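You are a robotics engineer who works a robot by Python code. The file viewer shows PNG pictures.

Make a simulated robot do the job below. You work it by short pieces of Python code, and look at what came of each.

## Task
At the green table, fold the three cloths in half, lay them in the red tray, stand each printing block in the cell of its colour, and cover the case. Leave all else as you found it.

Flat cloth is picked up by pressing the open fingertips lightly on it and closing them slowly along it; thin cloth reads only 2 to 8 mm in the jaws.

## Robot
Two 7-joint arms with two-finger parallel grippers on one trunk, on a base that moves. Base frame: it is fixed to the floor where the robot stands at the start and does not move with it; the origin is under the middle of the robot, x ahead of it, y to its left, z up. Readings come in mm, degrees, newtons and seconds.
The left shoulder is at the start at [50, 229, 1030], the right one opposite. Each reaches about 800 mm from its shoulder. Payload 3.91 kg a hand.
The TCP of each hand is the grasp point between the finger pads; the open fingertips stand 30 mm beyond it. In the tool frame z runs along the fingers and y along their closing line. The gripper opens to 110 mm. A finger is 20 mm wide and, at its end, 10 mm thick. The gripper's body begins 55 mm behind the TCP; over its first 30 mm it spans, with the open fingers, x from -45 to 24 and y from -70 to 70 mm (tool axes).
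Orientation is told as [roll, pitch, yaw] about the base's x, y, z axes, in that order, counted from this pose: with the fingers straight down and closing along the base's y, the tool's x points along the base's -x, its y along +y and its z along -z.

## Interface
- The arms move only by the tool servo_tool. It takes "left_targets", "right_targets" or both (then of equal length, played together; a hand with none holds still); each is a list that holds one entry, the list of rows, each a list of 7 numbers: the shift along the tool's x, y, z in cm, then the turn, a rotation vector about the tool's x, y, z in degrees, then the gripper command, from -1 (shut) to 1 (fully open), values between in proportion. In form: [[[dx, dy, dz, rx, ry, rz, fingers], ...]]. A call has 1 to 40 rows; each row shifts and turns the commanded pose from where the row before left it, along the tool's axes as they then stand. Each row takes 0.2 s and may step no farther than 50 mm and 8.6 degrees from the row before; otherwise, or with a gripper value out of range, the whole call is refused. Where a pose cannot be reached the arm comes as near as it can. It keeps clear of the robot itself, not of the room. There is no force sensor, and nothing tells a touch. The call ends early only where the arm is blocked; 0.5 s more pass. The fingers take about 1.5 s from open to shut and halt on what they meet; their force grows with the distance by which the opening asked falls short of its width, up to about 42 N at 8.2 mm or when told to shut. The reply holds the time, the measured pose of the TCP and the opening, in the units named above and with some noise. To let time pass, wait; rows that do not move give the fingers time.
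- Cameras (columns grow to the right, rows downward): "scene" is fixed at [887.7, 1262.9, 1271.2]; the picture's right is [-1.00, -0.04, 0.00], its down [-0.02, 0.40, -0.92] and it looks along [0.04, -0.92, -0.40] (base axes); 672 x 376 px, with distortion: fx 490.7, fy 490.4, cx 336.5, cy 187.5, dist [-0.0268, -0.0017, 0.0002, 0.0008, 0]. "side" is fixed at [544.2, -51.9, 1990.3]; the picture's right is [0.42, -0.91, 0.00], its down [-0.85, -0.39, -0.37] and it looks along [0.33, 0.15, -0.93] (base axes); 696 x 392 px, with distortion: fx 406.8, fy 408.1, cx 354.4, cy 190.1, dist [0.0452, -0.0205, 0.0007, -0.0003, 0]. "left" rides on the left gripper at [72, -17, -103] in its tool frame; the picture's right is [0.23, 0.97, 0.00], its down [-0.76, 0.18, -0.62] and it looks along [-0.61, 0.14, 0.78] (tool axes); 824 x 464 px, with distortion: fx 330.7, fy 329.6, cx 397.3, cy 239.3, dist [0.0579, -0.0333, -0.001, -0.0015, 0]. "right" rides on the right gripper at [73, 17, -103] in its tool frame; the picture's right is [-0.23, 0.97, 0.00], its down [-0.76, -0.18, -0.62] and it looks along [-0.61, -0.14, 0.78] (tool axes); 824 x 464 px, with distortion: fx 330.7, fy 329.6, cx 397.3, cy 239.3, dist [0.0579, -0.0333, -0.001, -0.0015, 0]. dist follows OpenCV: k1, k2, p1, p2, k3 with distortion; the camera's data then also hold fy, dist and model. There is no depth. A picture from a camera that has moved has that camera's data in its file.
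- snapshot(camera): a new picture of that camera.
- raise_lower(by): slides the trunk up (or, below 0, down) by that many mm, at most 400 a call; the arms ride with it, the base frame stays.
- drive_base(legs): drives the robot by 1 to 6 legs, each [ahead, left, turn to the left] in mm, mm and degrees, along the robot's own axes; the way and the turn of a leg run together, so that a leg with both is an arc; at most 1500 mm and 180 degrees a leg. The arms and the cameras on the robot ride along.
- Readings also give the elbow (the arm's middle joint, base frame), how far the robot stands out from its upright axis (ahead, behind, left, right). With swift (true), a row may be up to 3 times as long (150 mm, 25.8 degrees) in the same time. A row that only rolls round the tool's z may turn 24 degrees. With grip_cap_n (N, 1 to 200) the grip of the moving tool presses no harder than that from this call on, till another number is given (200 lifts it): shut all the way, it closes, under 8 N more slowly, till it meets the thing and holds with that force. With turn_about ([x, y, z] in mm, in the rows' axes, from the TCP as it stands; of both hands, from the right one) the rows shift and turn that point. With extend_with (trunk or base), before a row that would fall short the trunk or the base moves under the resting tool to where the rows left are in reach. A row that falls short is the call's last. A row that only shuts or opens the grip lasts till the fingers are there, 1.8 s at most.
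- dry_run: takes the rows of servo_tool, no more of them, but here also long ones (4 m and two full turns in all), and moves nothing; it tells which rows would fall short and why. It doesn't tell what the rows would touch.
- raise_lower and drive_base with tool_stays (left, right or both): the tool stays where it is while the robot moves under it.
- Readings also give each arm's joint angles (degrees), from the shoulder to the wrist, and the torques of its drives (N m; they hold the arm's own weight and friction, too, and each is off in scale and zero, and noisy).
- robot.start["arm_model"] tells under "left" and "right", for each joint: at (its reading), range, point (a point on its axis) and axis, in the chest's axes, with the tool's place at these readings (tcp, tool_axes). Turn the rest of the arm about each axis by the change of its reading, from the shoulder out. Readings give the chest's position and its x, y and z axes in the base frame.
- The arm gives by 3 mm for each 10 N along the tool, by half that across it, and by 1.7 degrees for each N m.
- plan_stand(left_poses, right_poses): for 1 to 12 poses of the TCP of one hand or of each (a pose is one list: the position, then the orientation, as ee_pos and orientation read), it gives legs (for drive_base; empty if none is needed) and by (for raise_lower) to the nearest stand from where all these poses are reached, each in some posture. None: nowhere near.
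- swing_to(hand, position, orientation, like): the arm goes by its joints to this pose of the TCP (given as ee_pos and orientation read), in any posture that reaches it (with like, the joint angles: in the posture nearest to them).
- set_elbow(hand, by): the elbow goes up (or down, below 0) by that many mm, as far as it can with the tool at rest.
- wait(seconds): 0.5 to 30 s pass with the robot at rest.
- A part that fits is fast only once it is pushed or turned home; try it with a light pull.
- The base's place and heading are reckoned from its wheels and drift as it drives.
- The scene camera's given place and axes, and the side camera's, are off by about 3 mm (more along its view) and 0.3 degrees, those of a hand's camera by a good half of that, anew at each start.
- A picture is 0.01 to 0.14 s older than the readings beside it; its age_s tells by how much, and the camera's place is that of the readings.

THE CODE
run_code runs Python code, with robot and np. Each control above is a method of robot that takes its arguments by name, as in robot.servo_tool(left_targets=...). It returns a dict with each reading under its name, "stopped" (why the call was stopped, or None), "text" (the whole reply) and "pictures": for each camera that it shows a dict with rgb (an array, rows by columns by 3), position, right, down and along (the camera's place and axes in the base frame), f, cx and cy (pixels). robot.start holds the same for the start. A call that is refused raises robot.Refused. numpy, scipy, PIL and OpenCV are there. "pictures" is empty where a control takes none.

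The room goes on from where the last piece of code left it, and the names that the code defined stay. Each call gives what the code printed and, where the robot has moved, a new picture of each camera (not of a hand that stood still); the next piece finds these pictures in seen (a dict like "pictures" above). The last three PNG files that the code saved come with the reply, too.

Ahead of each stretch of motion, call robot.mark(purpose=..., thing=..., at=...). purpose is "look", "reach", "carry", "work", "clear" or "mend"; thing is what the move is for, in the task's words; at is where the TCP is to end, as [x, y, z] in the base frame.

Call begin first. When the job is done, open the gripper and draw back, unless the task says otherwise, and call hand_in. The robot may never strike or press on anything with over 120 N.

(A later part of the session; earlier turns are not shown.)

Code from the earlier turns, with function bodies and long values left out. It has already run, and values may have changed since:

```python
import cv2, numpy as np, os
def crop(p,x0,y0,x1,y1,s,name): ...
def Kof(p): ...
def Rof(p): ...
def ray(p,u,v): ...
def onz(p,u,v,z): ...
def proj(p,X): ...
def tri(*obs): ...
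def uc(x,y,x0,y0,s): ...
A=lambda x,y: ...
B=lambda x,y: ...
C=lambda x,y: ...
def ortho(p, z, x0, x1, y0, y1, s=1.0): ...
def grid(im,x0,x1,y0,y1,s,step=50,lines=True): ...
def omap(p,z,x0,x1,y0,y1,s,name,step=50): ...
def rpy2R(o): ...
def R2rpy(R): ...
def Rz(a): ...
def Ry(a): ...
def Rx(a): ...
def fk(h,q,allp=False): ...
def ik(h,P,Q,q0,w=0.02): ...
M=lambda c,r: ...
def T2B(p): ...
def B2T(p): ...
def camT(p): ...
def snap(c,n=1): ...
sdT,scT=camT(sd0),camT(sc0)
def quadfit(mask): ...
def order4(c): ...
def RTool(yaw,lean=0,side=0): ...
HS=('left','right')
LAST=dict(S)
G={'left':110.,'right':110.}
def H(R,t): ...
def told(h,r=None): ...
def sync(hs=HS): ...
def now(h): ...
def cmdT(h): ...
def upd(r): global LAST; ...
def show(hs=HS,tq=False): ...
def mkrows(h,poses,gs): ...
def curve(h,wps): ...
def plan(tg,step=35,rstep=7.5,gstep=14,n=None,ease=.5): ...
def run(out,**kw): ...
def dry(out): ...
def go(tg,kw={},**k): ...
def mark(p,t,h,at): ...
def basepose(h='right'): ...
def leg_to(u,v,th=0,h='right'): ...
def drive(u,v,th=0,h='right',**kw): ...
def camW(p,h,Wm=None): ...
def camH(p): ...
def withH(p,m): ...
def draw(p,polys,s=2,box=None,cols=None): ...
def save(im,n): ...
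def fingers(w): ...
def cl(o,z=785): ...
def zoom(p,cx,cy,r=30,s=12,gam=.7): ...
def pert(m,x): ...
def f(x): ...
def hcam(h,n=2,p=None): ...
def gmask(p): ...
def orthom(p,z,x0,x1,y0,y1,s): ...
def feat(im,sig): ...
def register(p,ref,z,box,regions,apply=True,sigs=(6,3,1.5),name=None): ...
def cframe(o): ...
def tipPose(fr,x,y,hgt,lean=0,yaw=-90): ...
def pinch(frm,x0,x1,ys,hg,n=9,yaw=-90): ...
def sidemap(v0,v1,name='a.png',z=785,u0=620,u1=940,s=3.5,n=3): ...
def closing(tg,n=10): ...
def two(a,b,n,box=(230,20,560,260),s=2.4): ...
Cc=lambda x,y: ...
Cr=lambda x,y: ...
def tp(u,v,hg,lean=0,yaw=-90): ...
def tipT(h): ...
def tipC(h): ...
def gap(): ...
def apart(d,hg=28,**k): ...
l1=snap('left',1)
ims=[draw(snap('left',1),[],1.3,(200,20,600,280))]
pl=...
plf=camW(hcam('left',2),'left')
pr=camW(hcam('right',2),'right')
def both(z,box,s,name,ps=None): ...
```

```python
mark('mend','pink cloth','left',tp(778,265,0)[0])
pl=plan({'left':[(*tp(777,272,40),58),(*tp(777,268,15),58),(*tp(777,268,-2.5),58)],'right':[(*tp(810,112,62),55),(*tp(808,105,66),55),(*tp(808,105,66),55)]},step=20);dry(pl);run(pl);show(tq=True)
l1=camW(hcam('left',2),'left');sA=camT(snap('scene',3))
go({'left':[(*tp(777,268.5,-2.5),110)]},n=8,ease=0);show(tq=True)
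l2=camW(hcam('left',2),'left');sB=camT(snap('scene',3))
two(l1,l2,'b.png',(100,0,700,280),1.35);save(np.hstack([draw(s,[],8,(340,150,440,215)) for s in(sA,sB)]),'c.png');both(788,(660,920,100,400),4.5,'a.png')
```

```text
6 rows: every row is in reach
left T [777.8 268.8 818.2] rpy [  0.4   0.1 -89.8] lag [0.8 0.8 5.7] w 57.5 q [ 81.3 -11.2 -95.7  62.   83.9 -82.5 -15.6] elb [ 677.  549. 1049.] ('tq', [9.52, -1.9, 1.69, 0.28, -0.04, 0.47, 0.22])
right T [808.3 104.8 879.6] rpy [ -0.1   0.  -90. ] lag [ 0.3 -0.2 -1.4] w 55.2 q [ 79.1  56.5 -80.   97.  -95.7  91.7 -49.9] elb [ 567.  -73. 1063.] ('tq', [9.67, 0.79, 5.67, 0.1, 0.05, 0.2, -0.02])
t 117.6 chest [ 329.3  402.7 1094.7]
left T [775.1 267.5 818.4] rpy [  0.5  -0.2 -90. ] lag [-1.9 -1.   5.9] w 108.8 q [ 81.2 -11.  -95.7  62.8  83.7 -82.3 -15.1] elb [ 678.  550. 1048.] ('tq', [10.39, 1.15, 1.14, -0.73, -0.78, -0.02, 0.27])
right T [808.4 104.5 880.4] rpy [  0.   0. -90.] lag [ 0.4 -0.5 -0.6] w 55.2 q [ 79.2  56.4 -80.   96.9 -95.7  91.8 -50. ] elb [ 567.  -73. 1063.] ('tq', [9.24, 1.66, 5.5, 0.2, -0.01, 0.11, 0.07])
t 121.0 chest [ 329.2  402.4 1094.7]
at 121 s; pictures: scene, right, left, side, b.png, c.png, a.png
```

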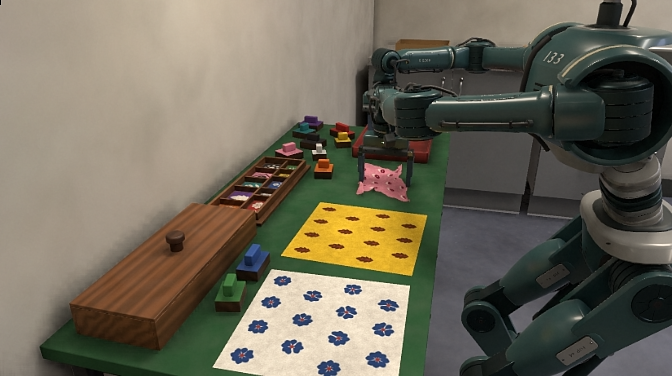

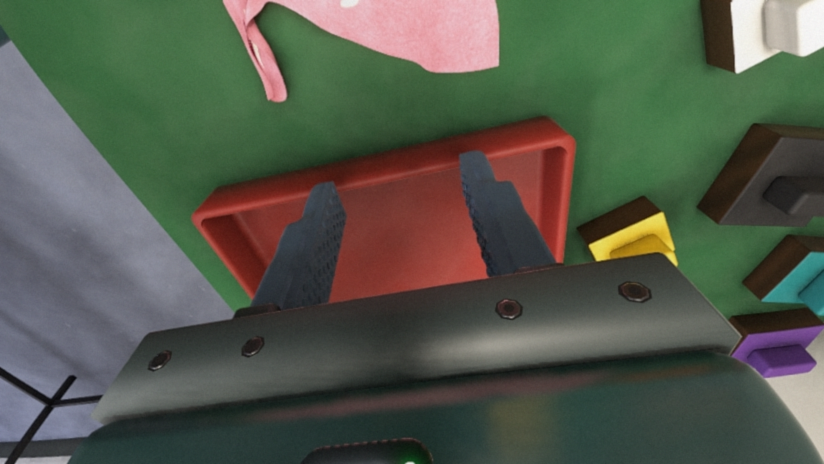

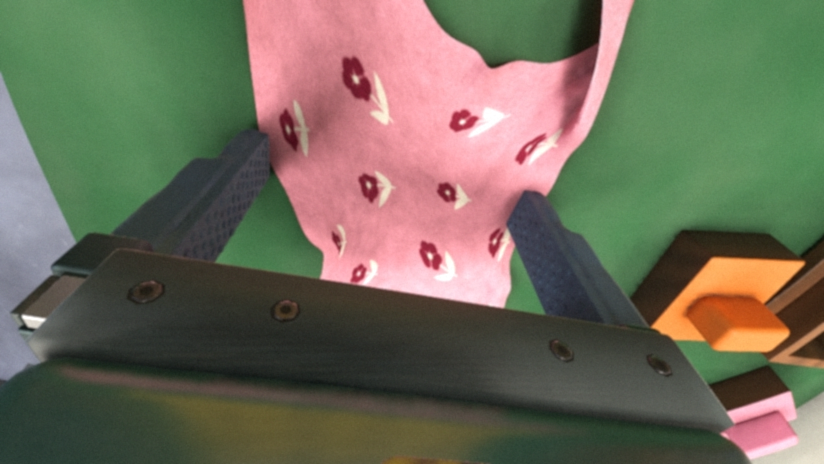

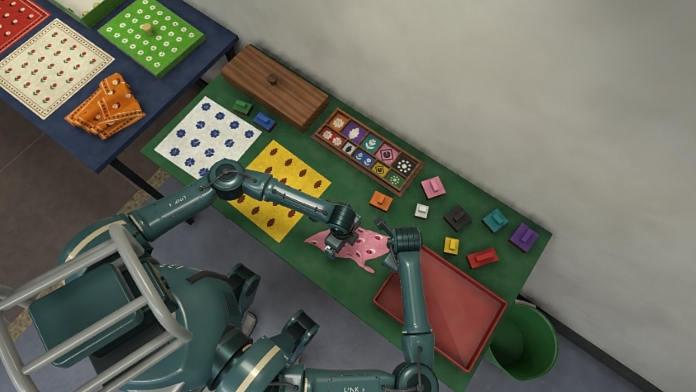

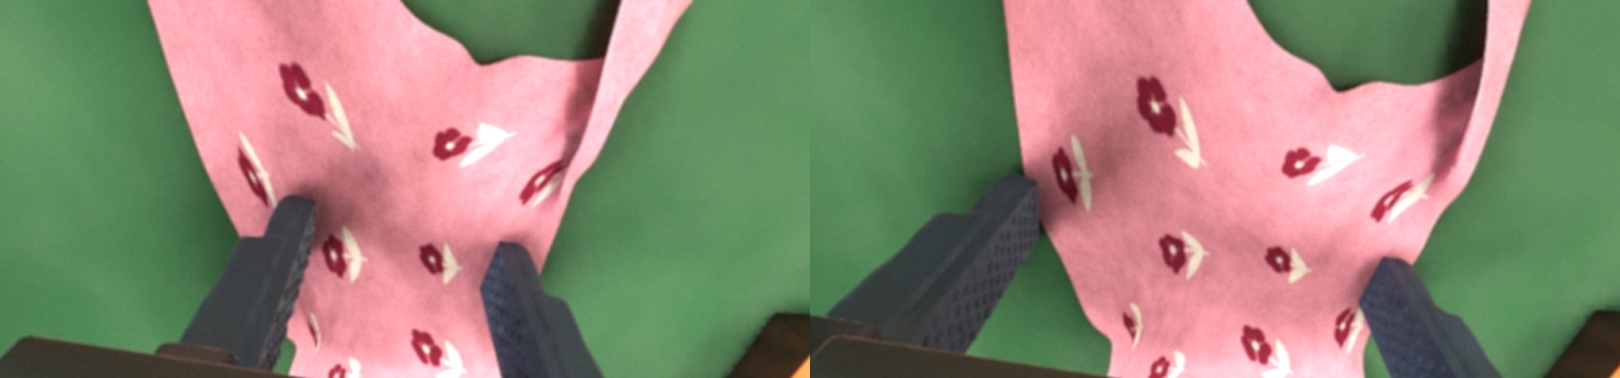

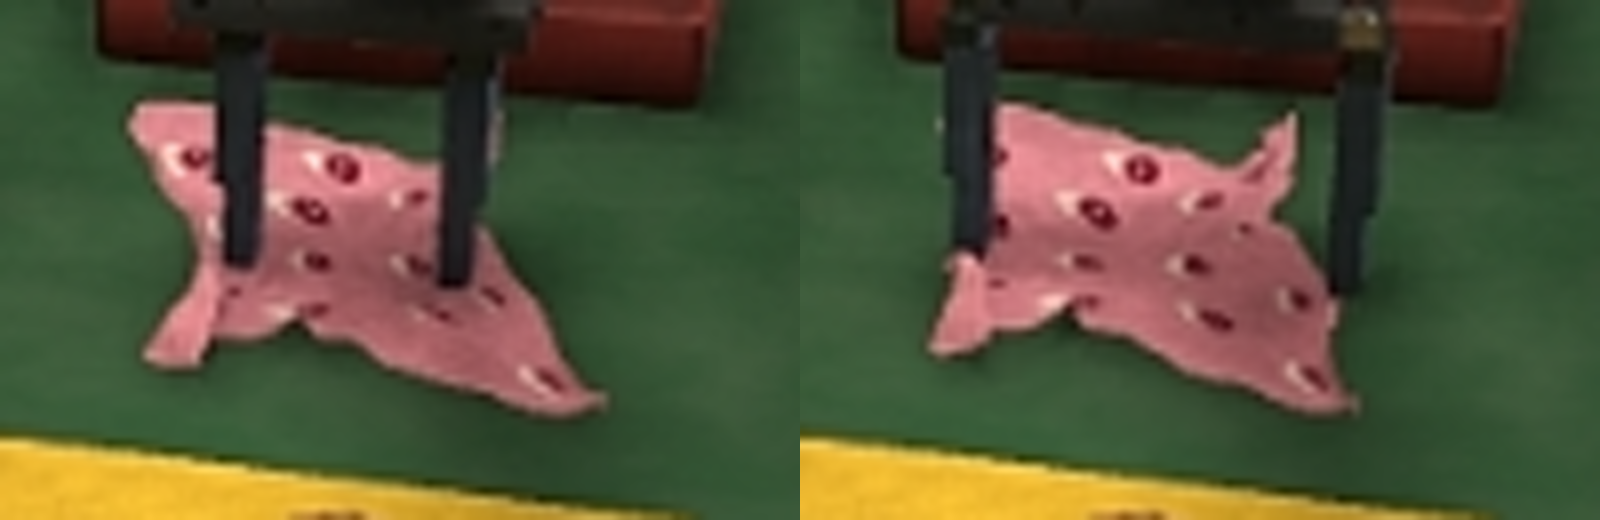

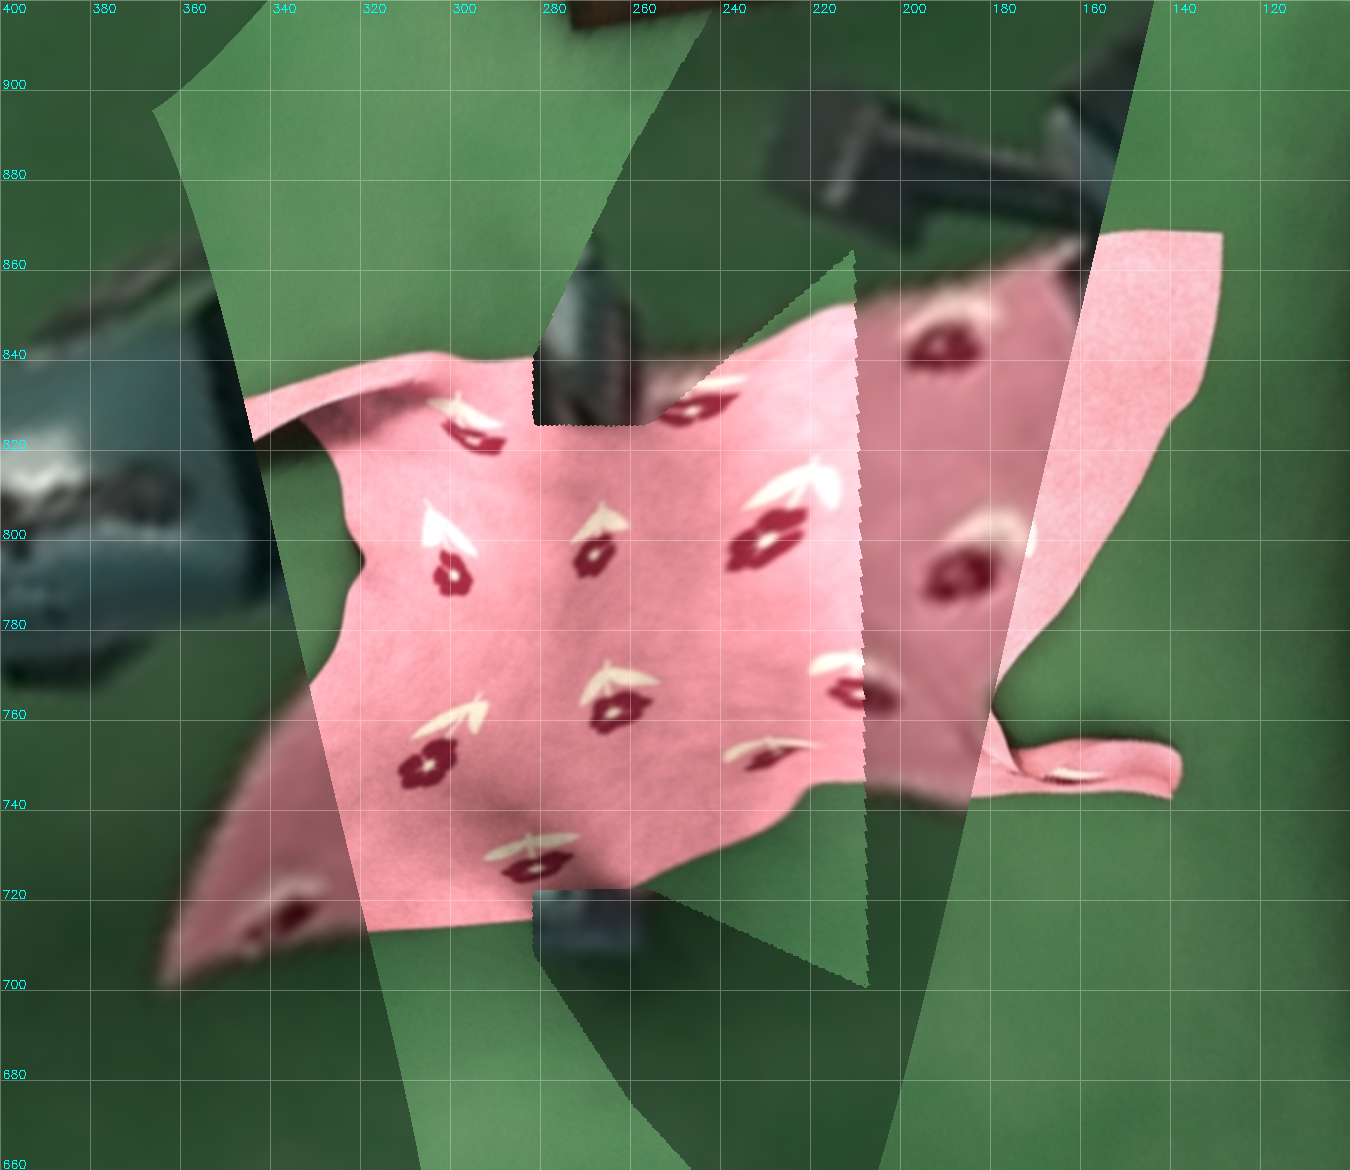

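```python
go({'left':[(*tp(776,268,14),110),(*tp(778,274,18),60),(*tp(779,280,14),36)]},step=20,gstep=16)
l0=camW(hcam('left',2),'left')
go({'left':[(*tp(779,280,-3.5),36)]},step=10);show(('left',),tq=True)
seq=[camW(hcam('left',1),'left')];ws=[LAST['left_width']]
def slow_open(h,w1,dw=4,hold=4,glide=(0,0,0)):
    c=cmdT(h);n=int(round((w1-G[h])/dw));gs=np.repeat(G[h]+(w1-G[h])*np.arange(1,n+1)/n,hold);N=len(gs)
    poses=[H(c[:3,:3],c[:3,3]+np.array(glide)*(i+1)/N+np.array([0,0,.02*(-1)**i])) for i in range(N)]
    rows,end=mkrows(h,poses,gs);return {h:(rows,end,w1)}
for w in(52,68,84):
    run(slow_open('left',w));seq.append(camW(hcam('left',1),'left'));print(LAST['clock'],LAST['left_width'],LAST['left_joint torques'])
box=(700,860,220,350)
save(np.vstack([np.hstack([grid(ortho(p,787,*box,4),*box,4,20) for p in [l0]+seq[:2]]),np.hstack([grid(ortho(p,787,*box,4),*box,4,20) for p in seq[2:]+[l2]])]),'a.png')
```

```text
left T [780.3 281.  818.3] rpy [  0.5   0.  -89.9] lag [1.3 1.  6.8] w 35.9 q [ 80.9  -8.6 -95.1  64.8  82.9 -82.7 -15.4] elb [ 680.  563. 1048.] ('tq', [7.82, -2.2, 1.14, 0.73, 0.19, 0.09, 0.25])
t 123.4 chest [ 329.6  402.9 1095.1]
127.6 50.8 [10.51, 0.73, 1.22, -1.64, -1.26, 0.88, 0.13]
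131.8 66.5 [10.84, 0.75, 1.08, -1.66, -1.24, 0.76, 0.18]
136.0 82.8 [10.33, 1.01, 1.37, -1.29, -1.16, 0.29, 0.25]
at 136 s; pictures: scene, left, side, a.png
```

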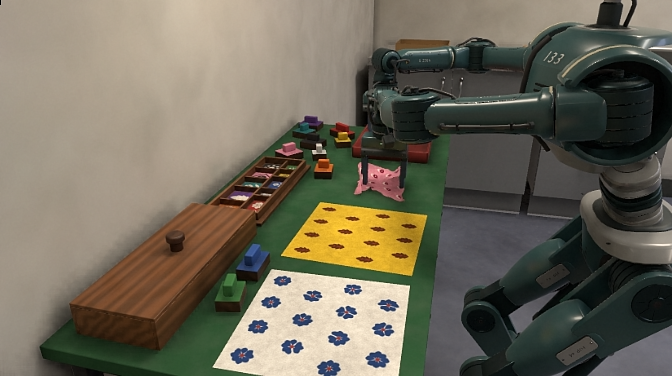

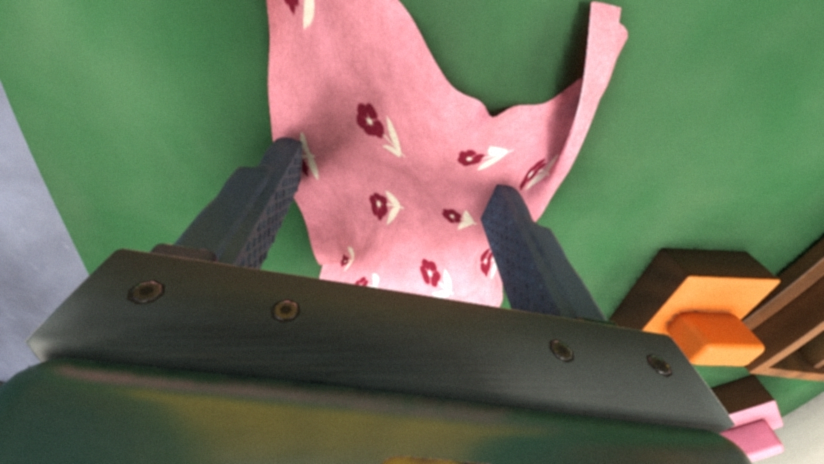

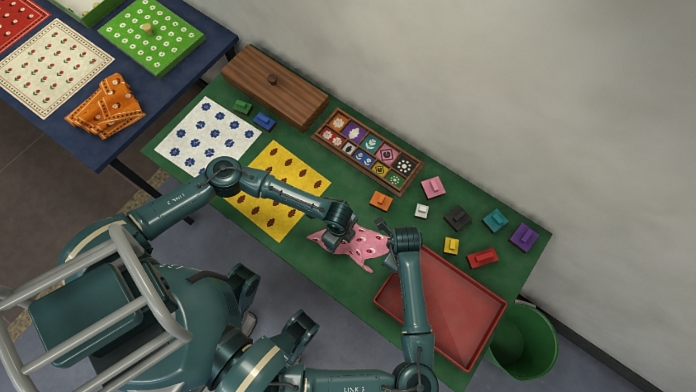

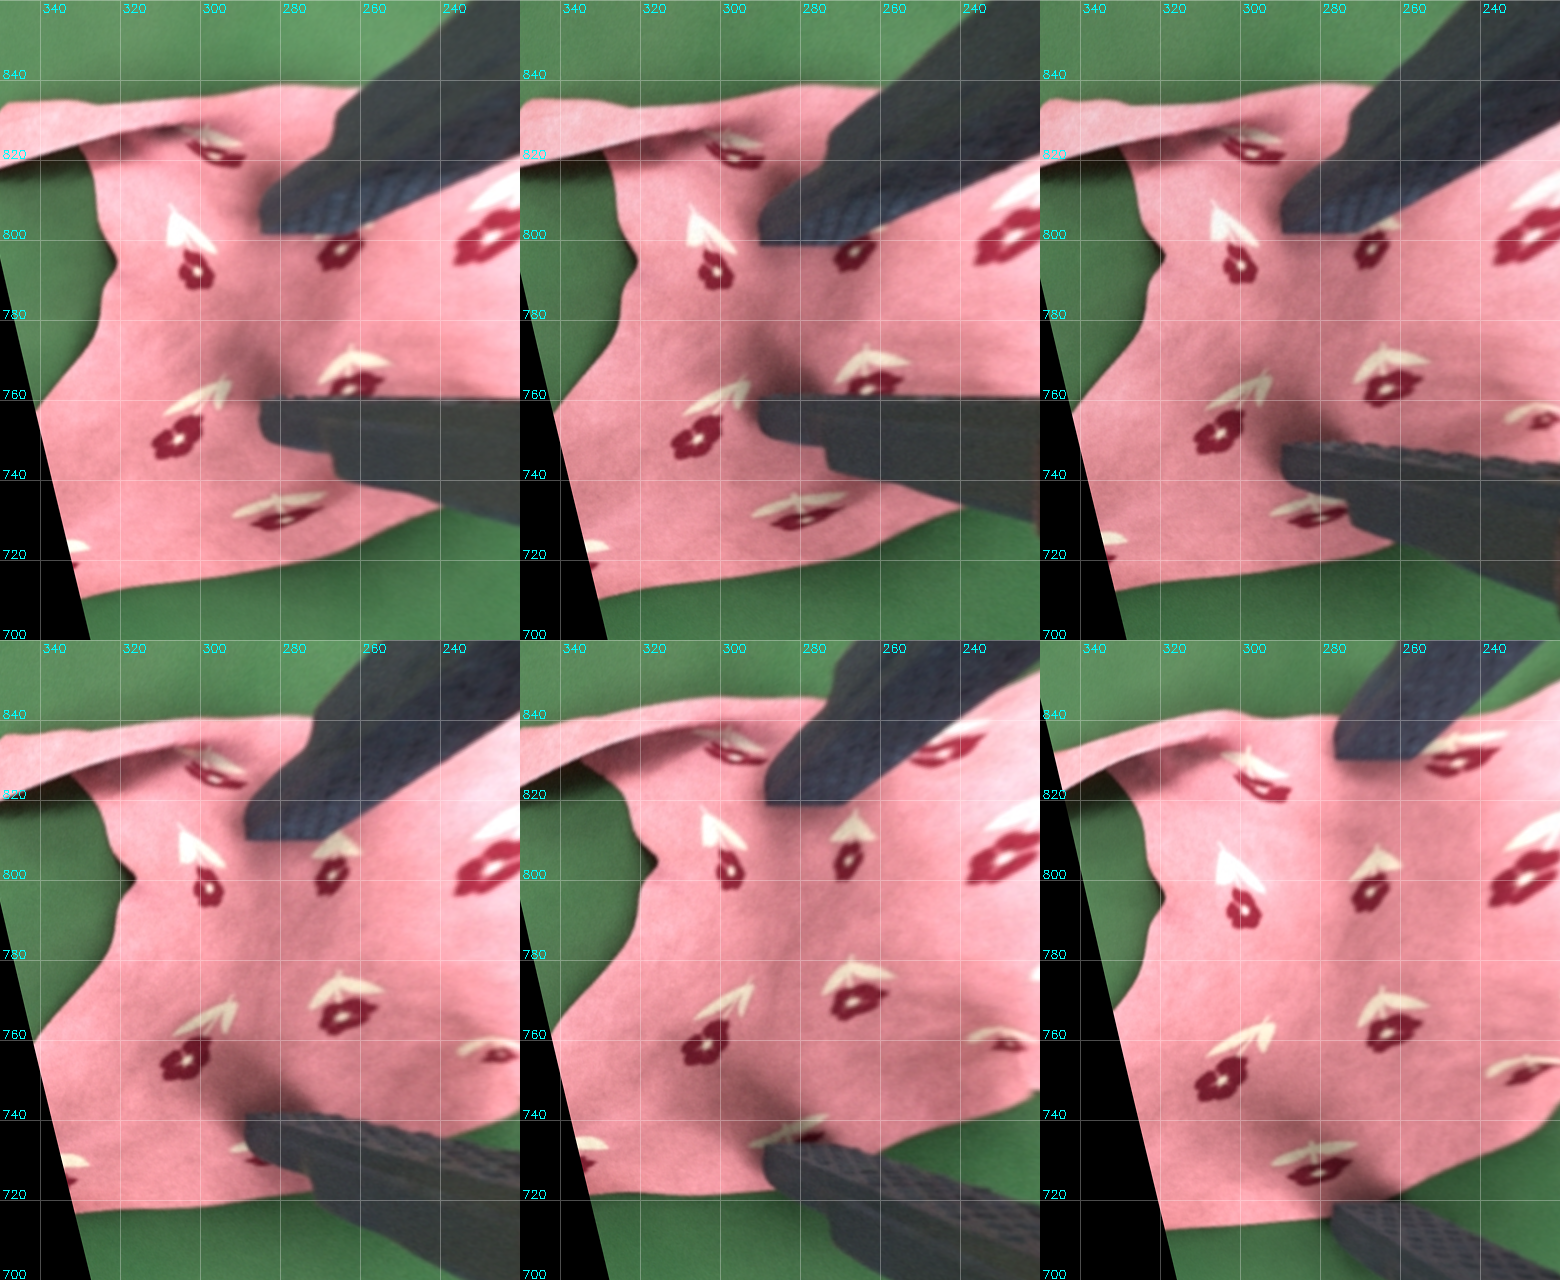

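```python
import time
show()
ps=snap('side',3);crop(ps,0,0,696,392,2,'a.png')
pc=snap('scene',3);crop(pc,0,0,672,376,2,'b.png')
both(785,(620,960,-240,700),1.6,'c.png')
```

```text
left T [776.5 279.8 818.2] rpy [  0.4  -0.1 -90.1] lag [-2.5 -0.2  6.7] w 82.8 q [ 80.8  -8.6 -94.9  65.3  82.9 -82.9 -15. ] elb [ 680.  563. 1046.] 
right T [808.3 104.8 880.7] rpy [  0.   0. -90.] lag [ 0.3 -0.2 -0.3] w 55.2 q [ 79.2  56.4 -80.   96.9 -95.7  91.8 -50. ] elb [ 567.  -73. 1063.] 
t 136.0 chest [ 328.9  402.4 1094.9]
at 136 s; pictures: a.png, b.png, c.png
```

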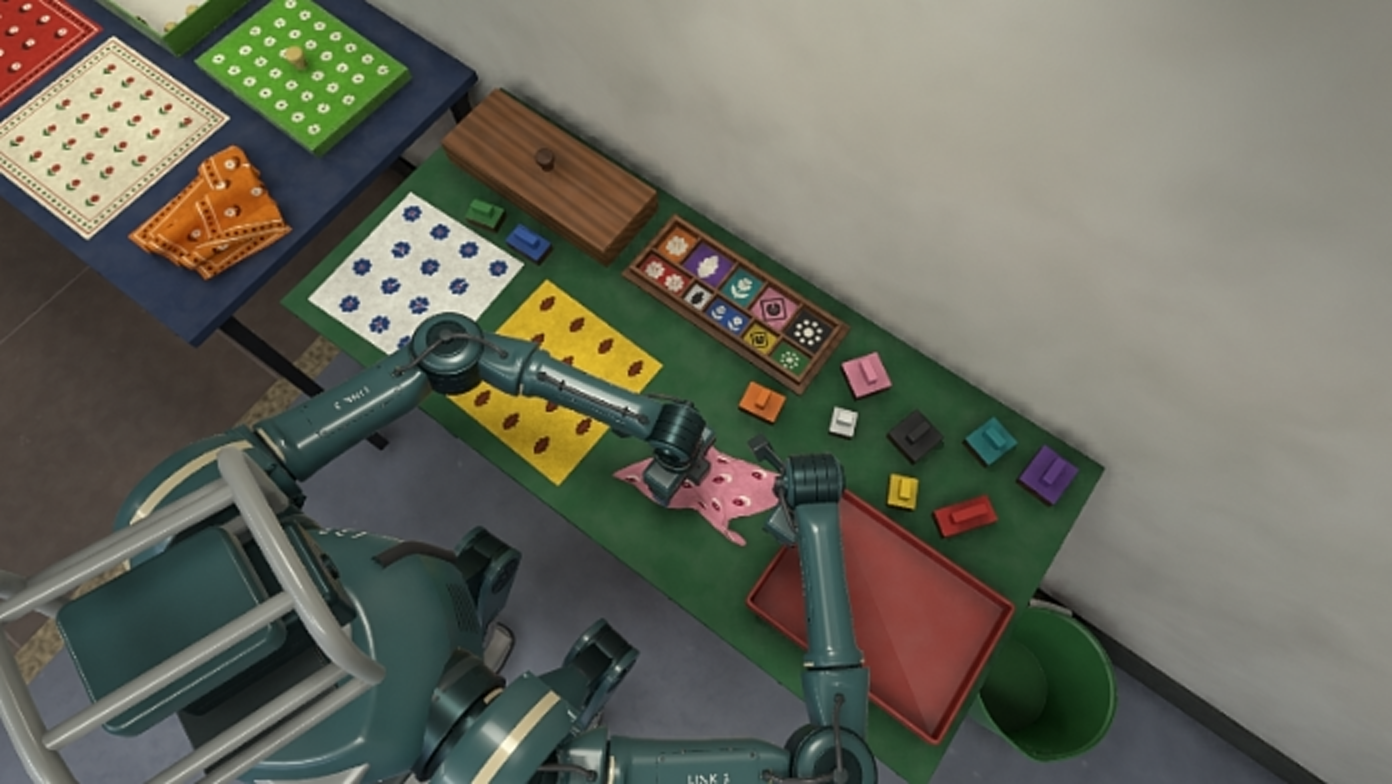

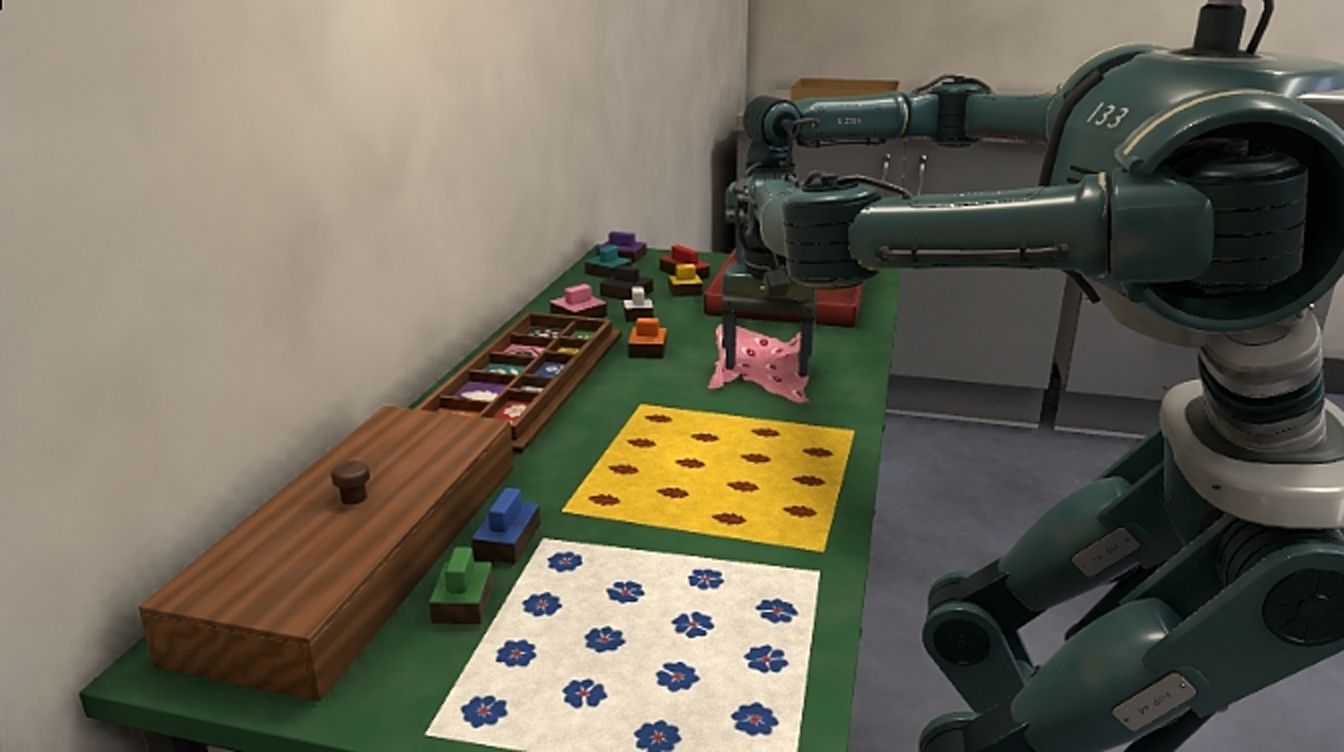

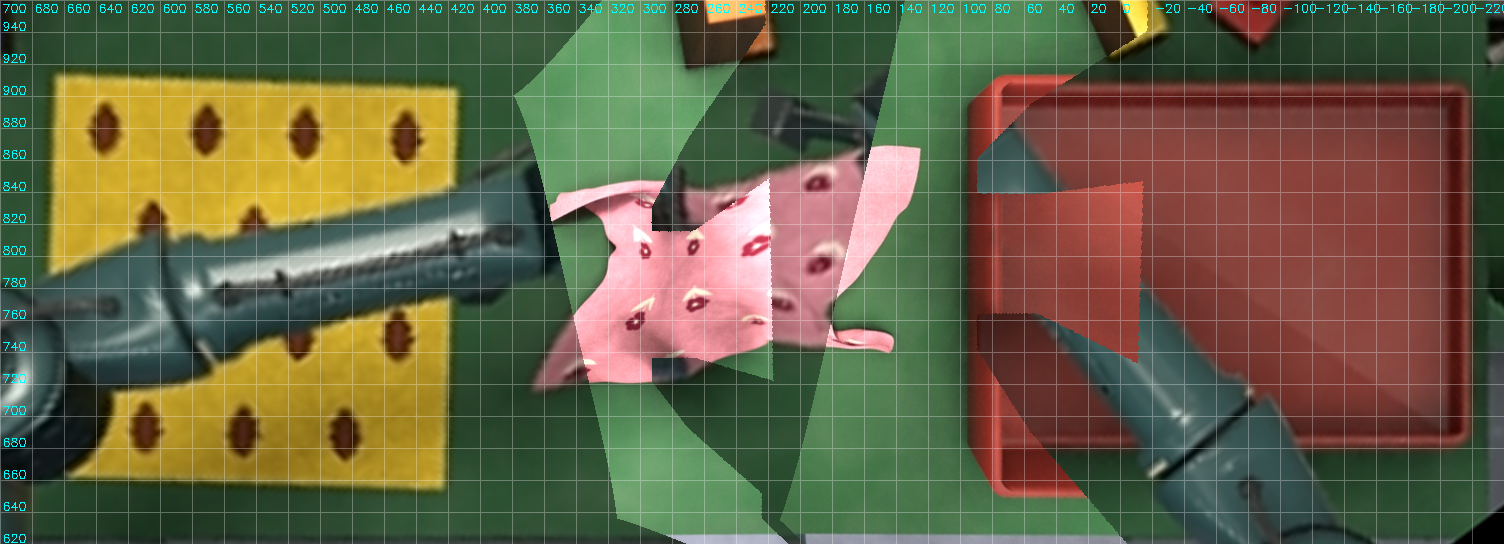

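```python
pl_=snap('left',4);pr_=snap('right',4)
crop(pl_,0,0,824,464,2,'a.png');crop(pr_,0,0,824,464,2,'b.png')
pc=snap('scene',8);crop(pc,335,140,425,215,12,'c.png')
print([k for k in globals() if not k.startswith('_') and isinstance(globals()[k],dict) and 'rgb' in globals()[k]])
```

```text
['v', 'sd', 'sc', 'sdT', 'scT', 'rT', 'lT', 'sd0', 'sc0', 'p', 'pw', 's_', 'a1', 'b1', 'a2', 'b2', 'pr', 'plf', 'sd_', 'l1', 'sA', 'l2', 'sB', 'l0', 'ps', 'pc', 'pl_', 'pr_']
at 136 s; pictures: a.png, b.png, c.png
```

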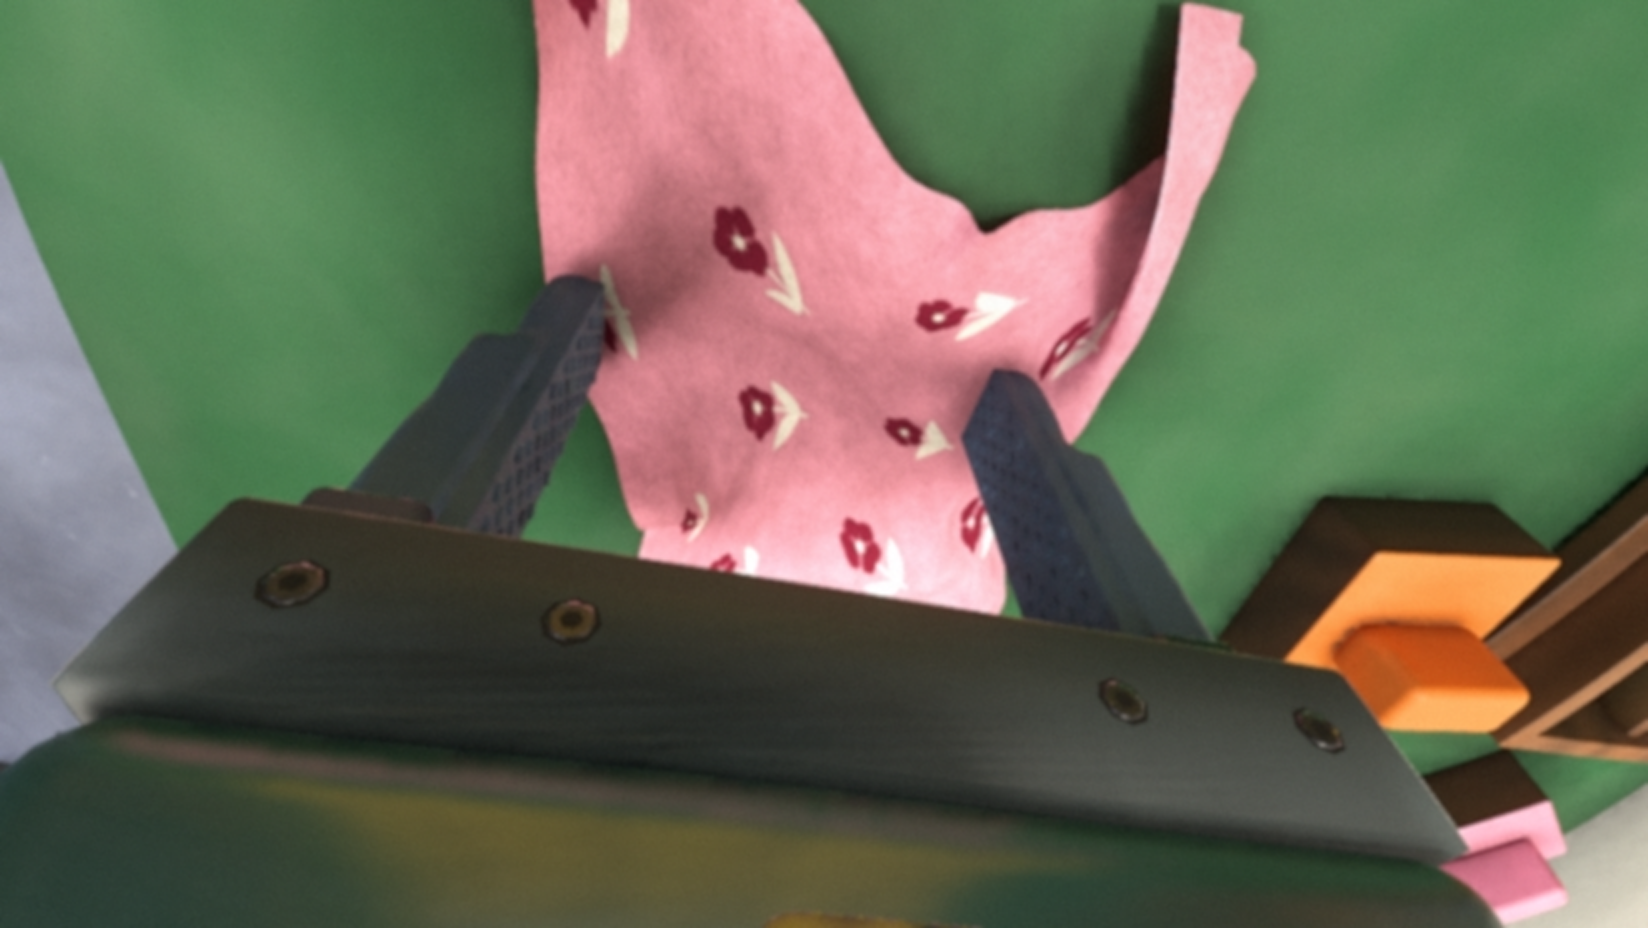

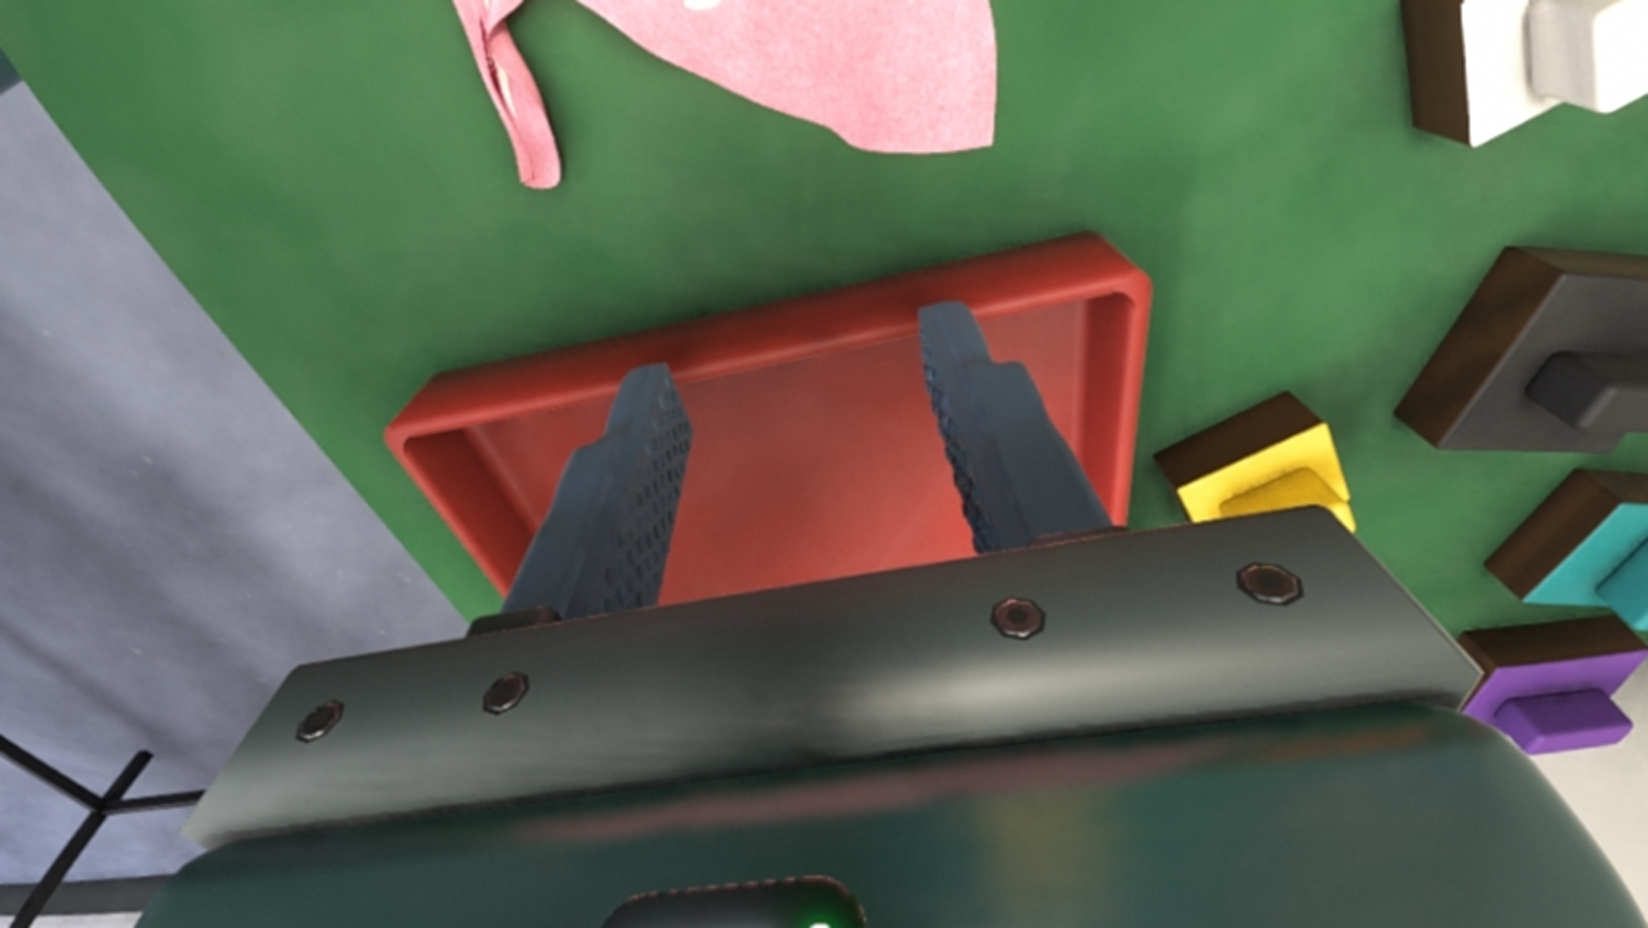

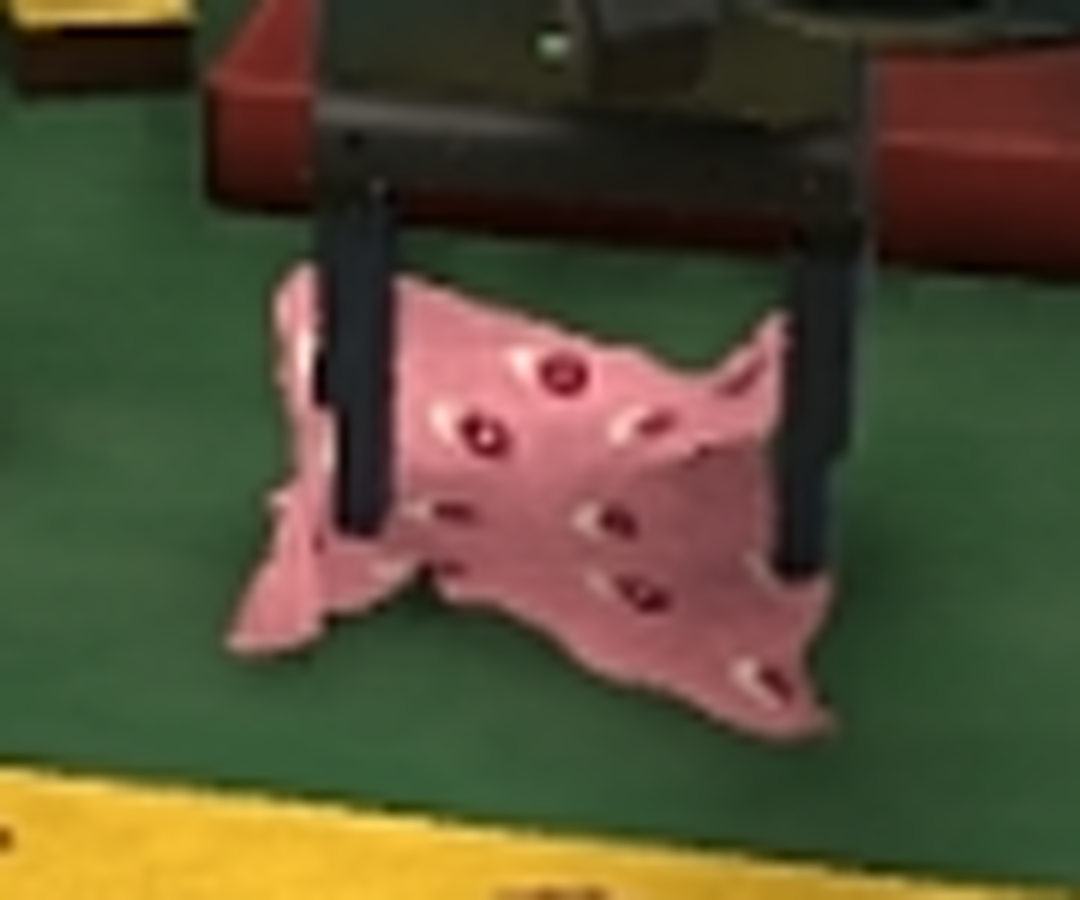

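```python
mark('mend','pink cloth','left',tp(779,290,85)[0])
go({'left':[(*tp(779,280,15),84),(*tp(779,295,85),50)]})
l1=hcam('left',4);s1=snap('scene',8)
upd(robot.wait(seconds=15))
l2=hcam('left',4);s2=snap('scene',8)
d=np.abs(l1['rgb'].astype(int)-l2['rgb'].astype(int)).max(2)
save(np.vstack([np.hstack([l1['rgb'],l2['rgb']]),np.hstack([np.dstack([np.clip(d*4,0,255).astype(np.uint8)]*3)]*2)]),'a.png')
both(787,(660,900,100,400),4,'b.png',[camW(l2,'left')])
omap(sdT,785,640,930,100,400,4,'c.png',20)
show()
```

```text
left T [779.5 295.2 900.3] rpy [  0.2  -0.2 -89.9] lag [0.5 0.2 0.3] w 50.1 q [ 89.3  -4.7 -90.5  71.3  89.4 -89.1 -13.6] elb [ 689.  582. 1094.] 
right T [809.  104.5 879.8] rpy [ -0.1   0.  -90. ] lag [ 1.  -0.5 -1.2] w 55.2 q [ 80.   56.6 -81.4  96.9 -95.3  91.  -49.9] elb [ 567.  -73. 1067.] 
t 152.3 chest [ 330.5  402.1 1095.9]
at 152 s; pictures: scene, left, side, a.png, b.png, c.png
```

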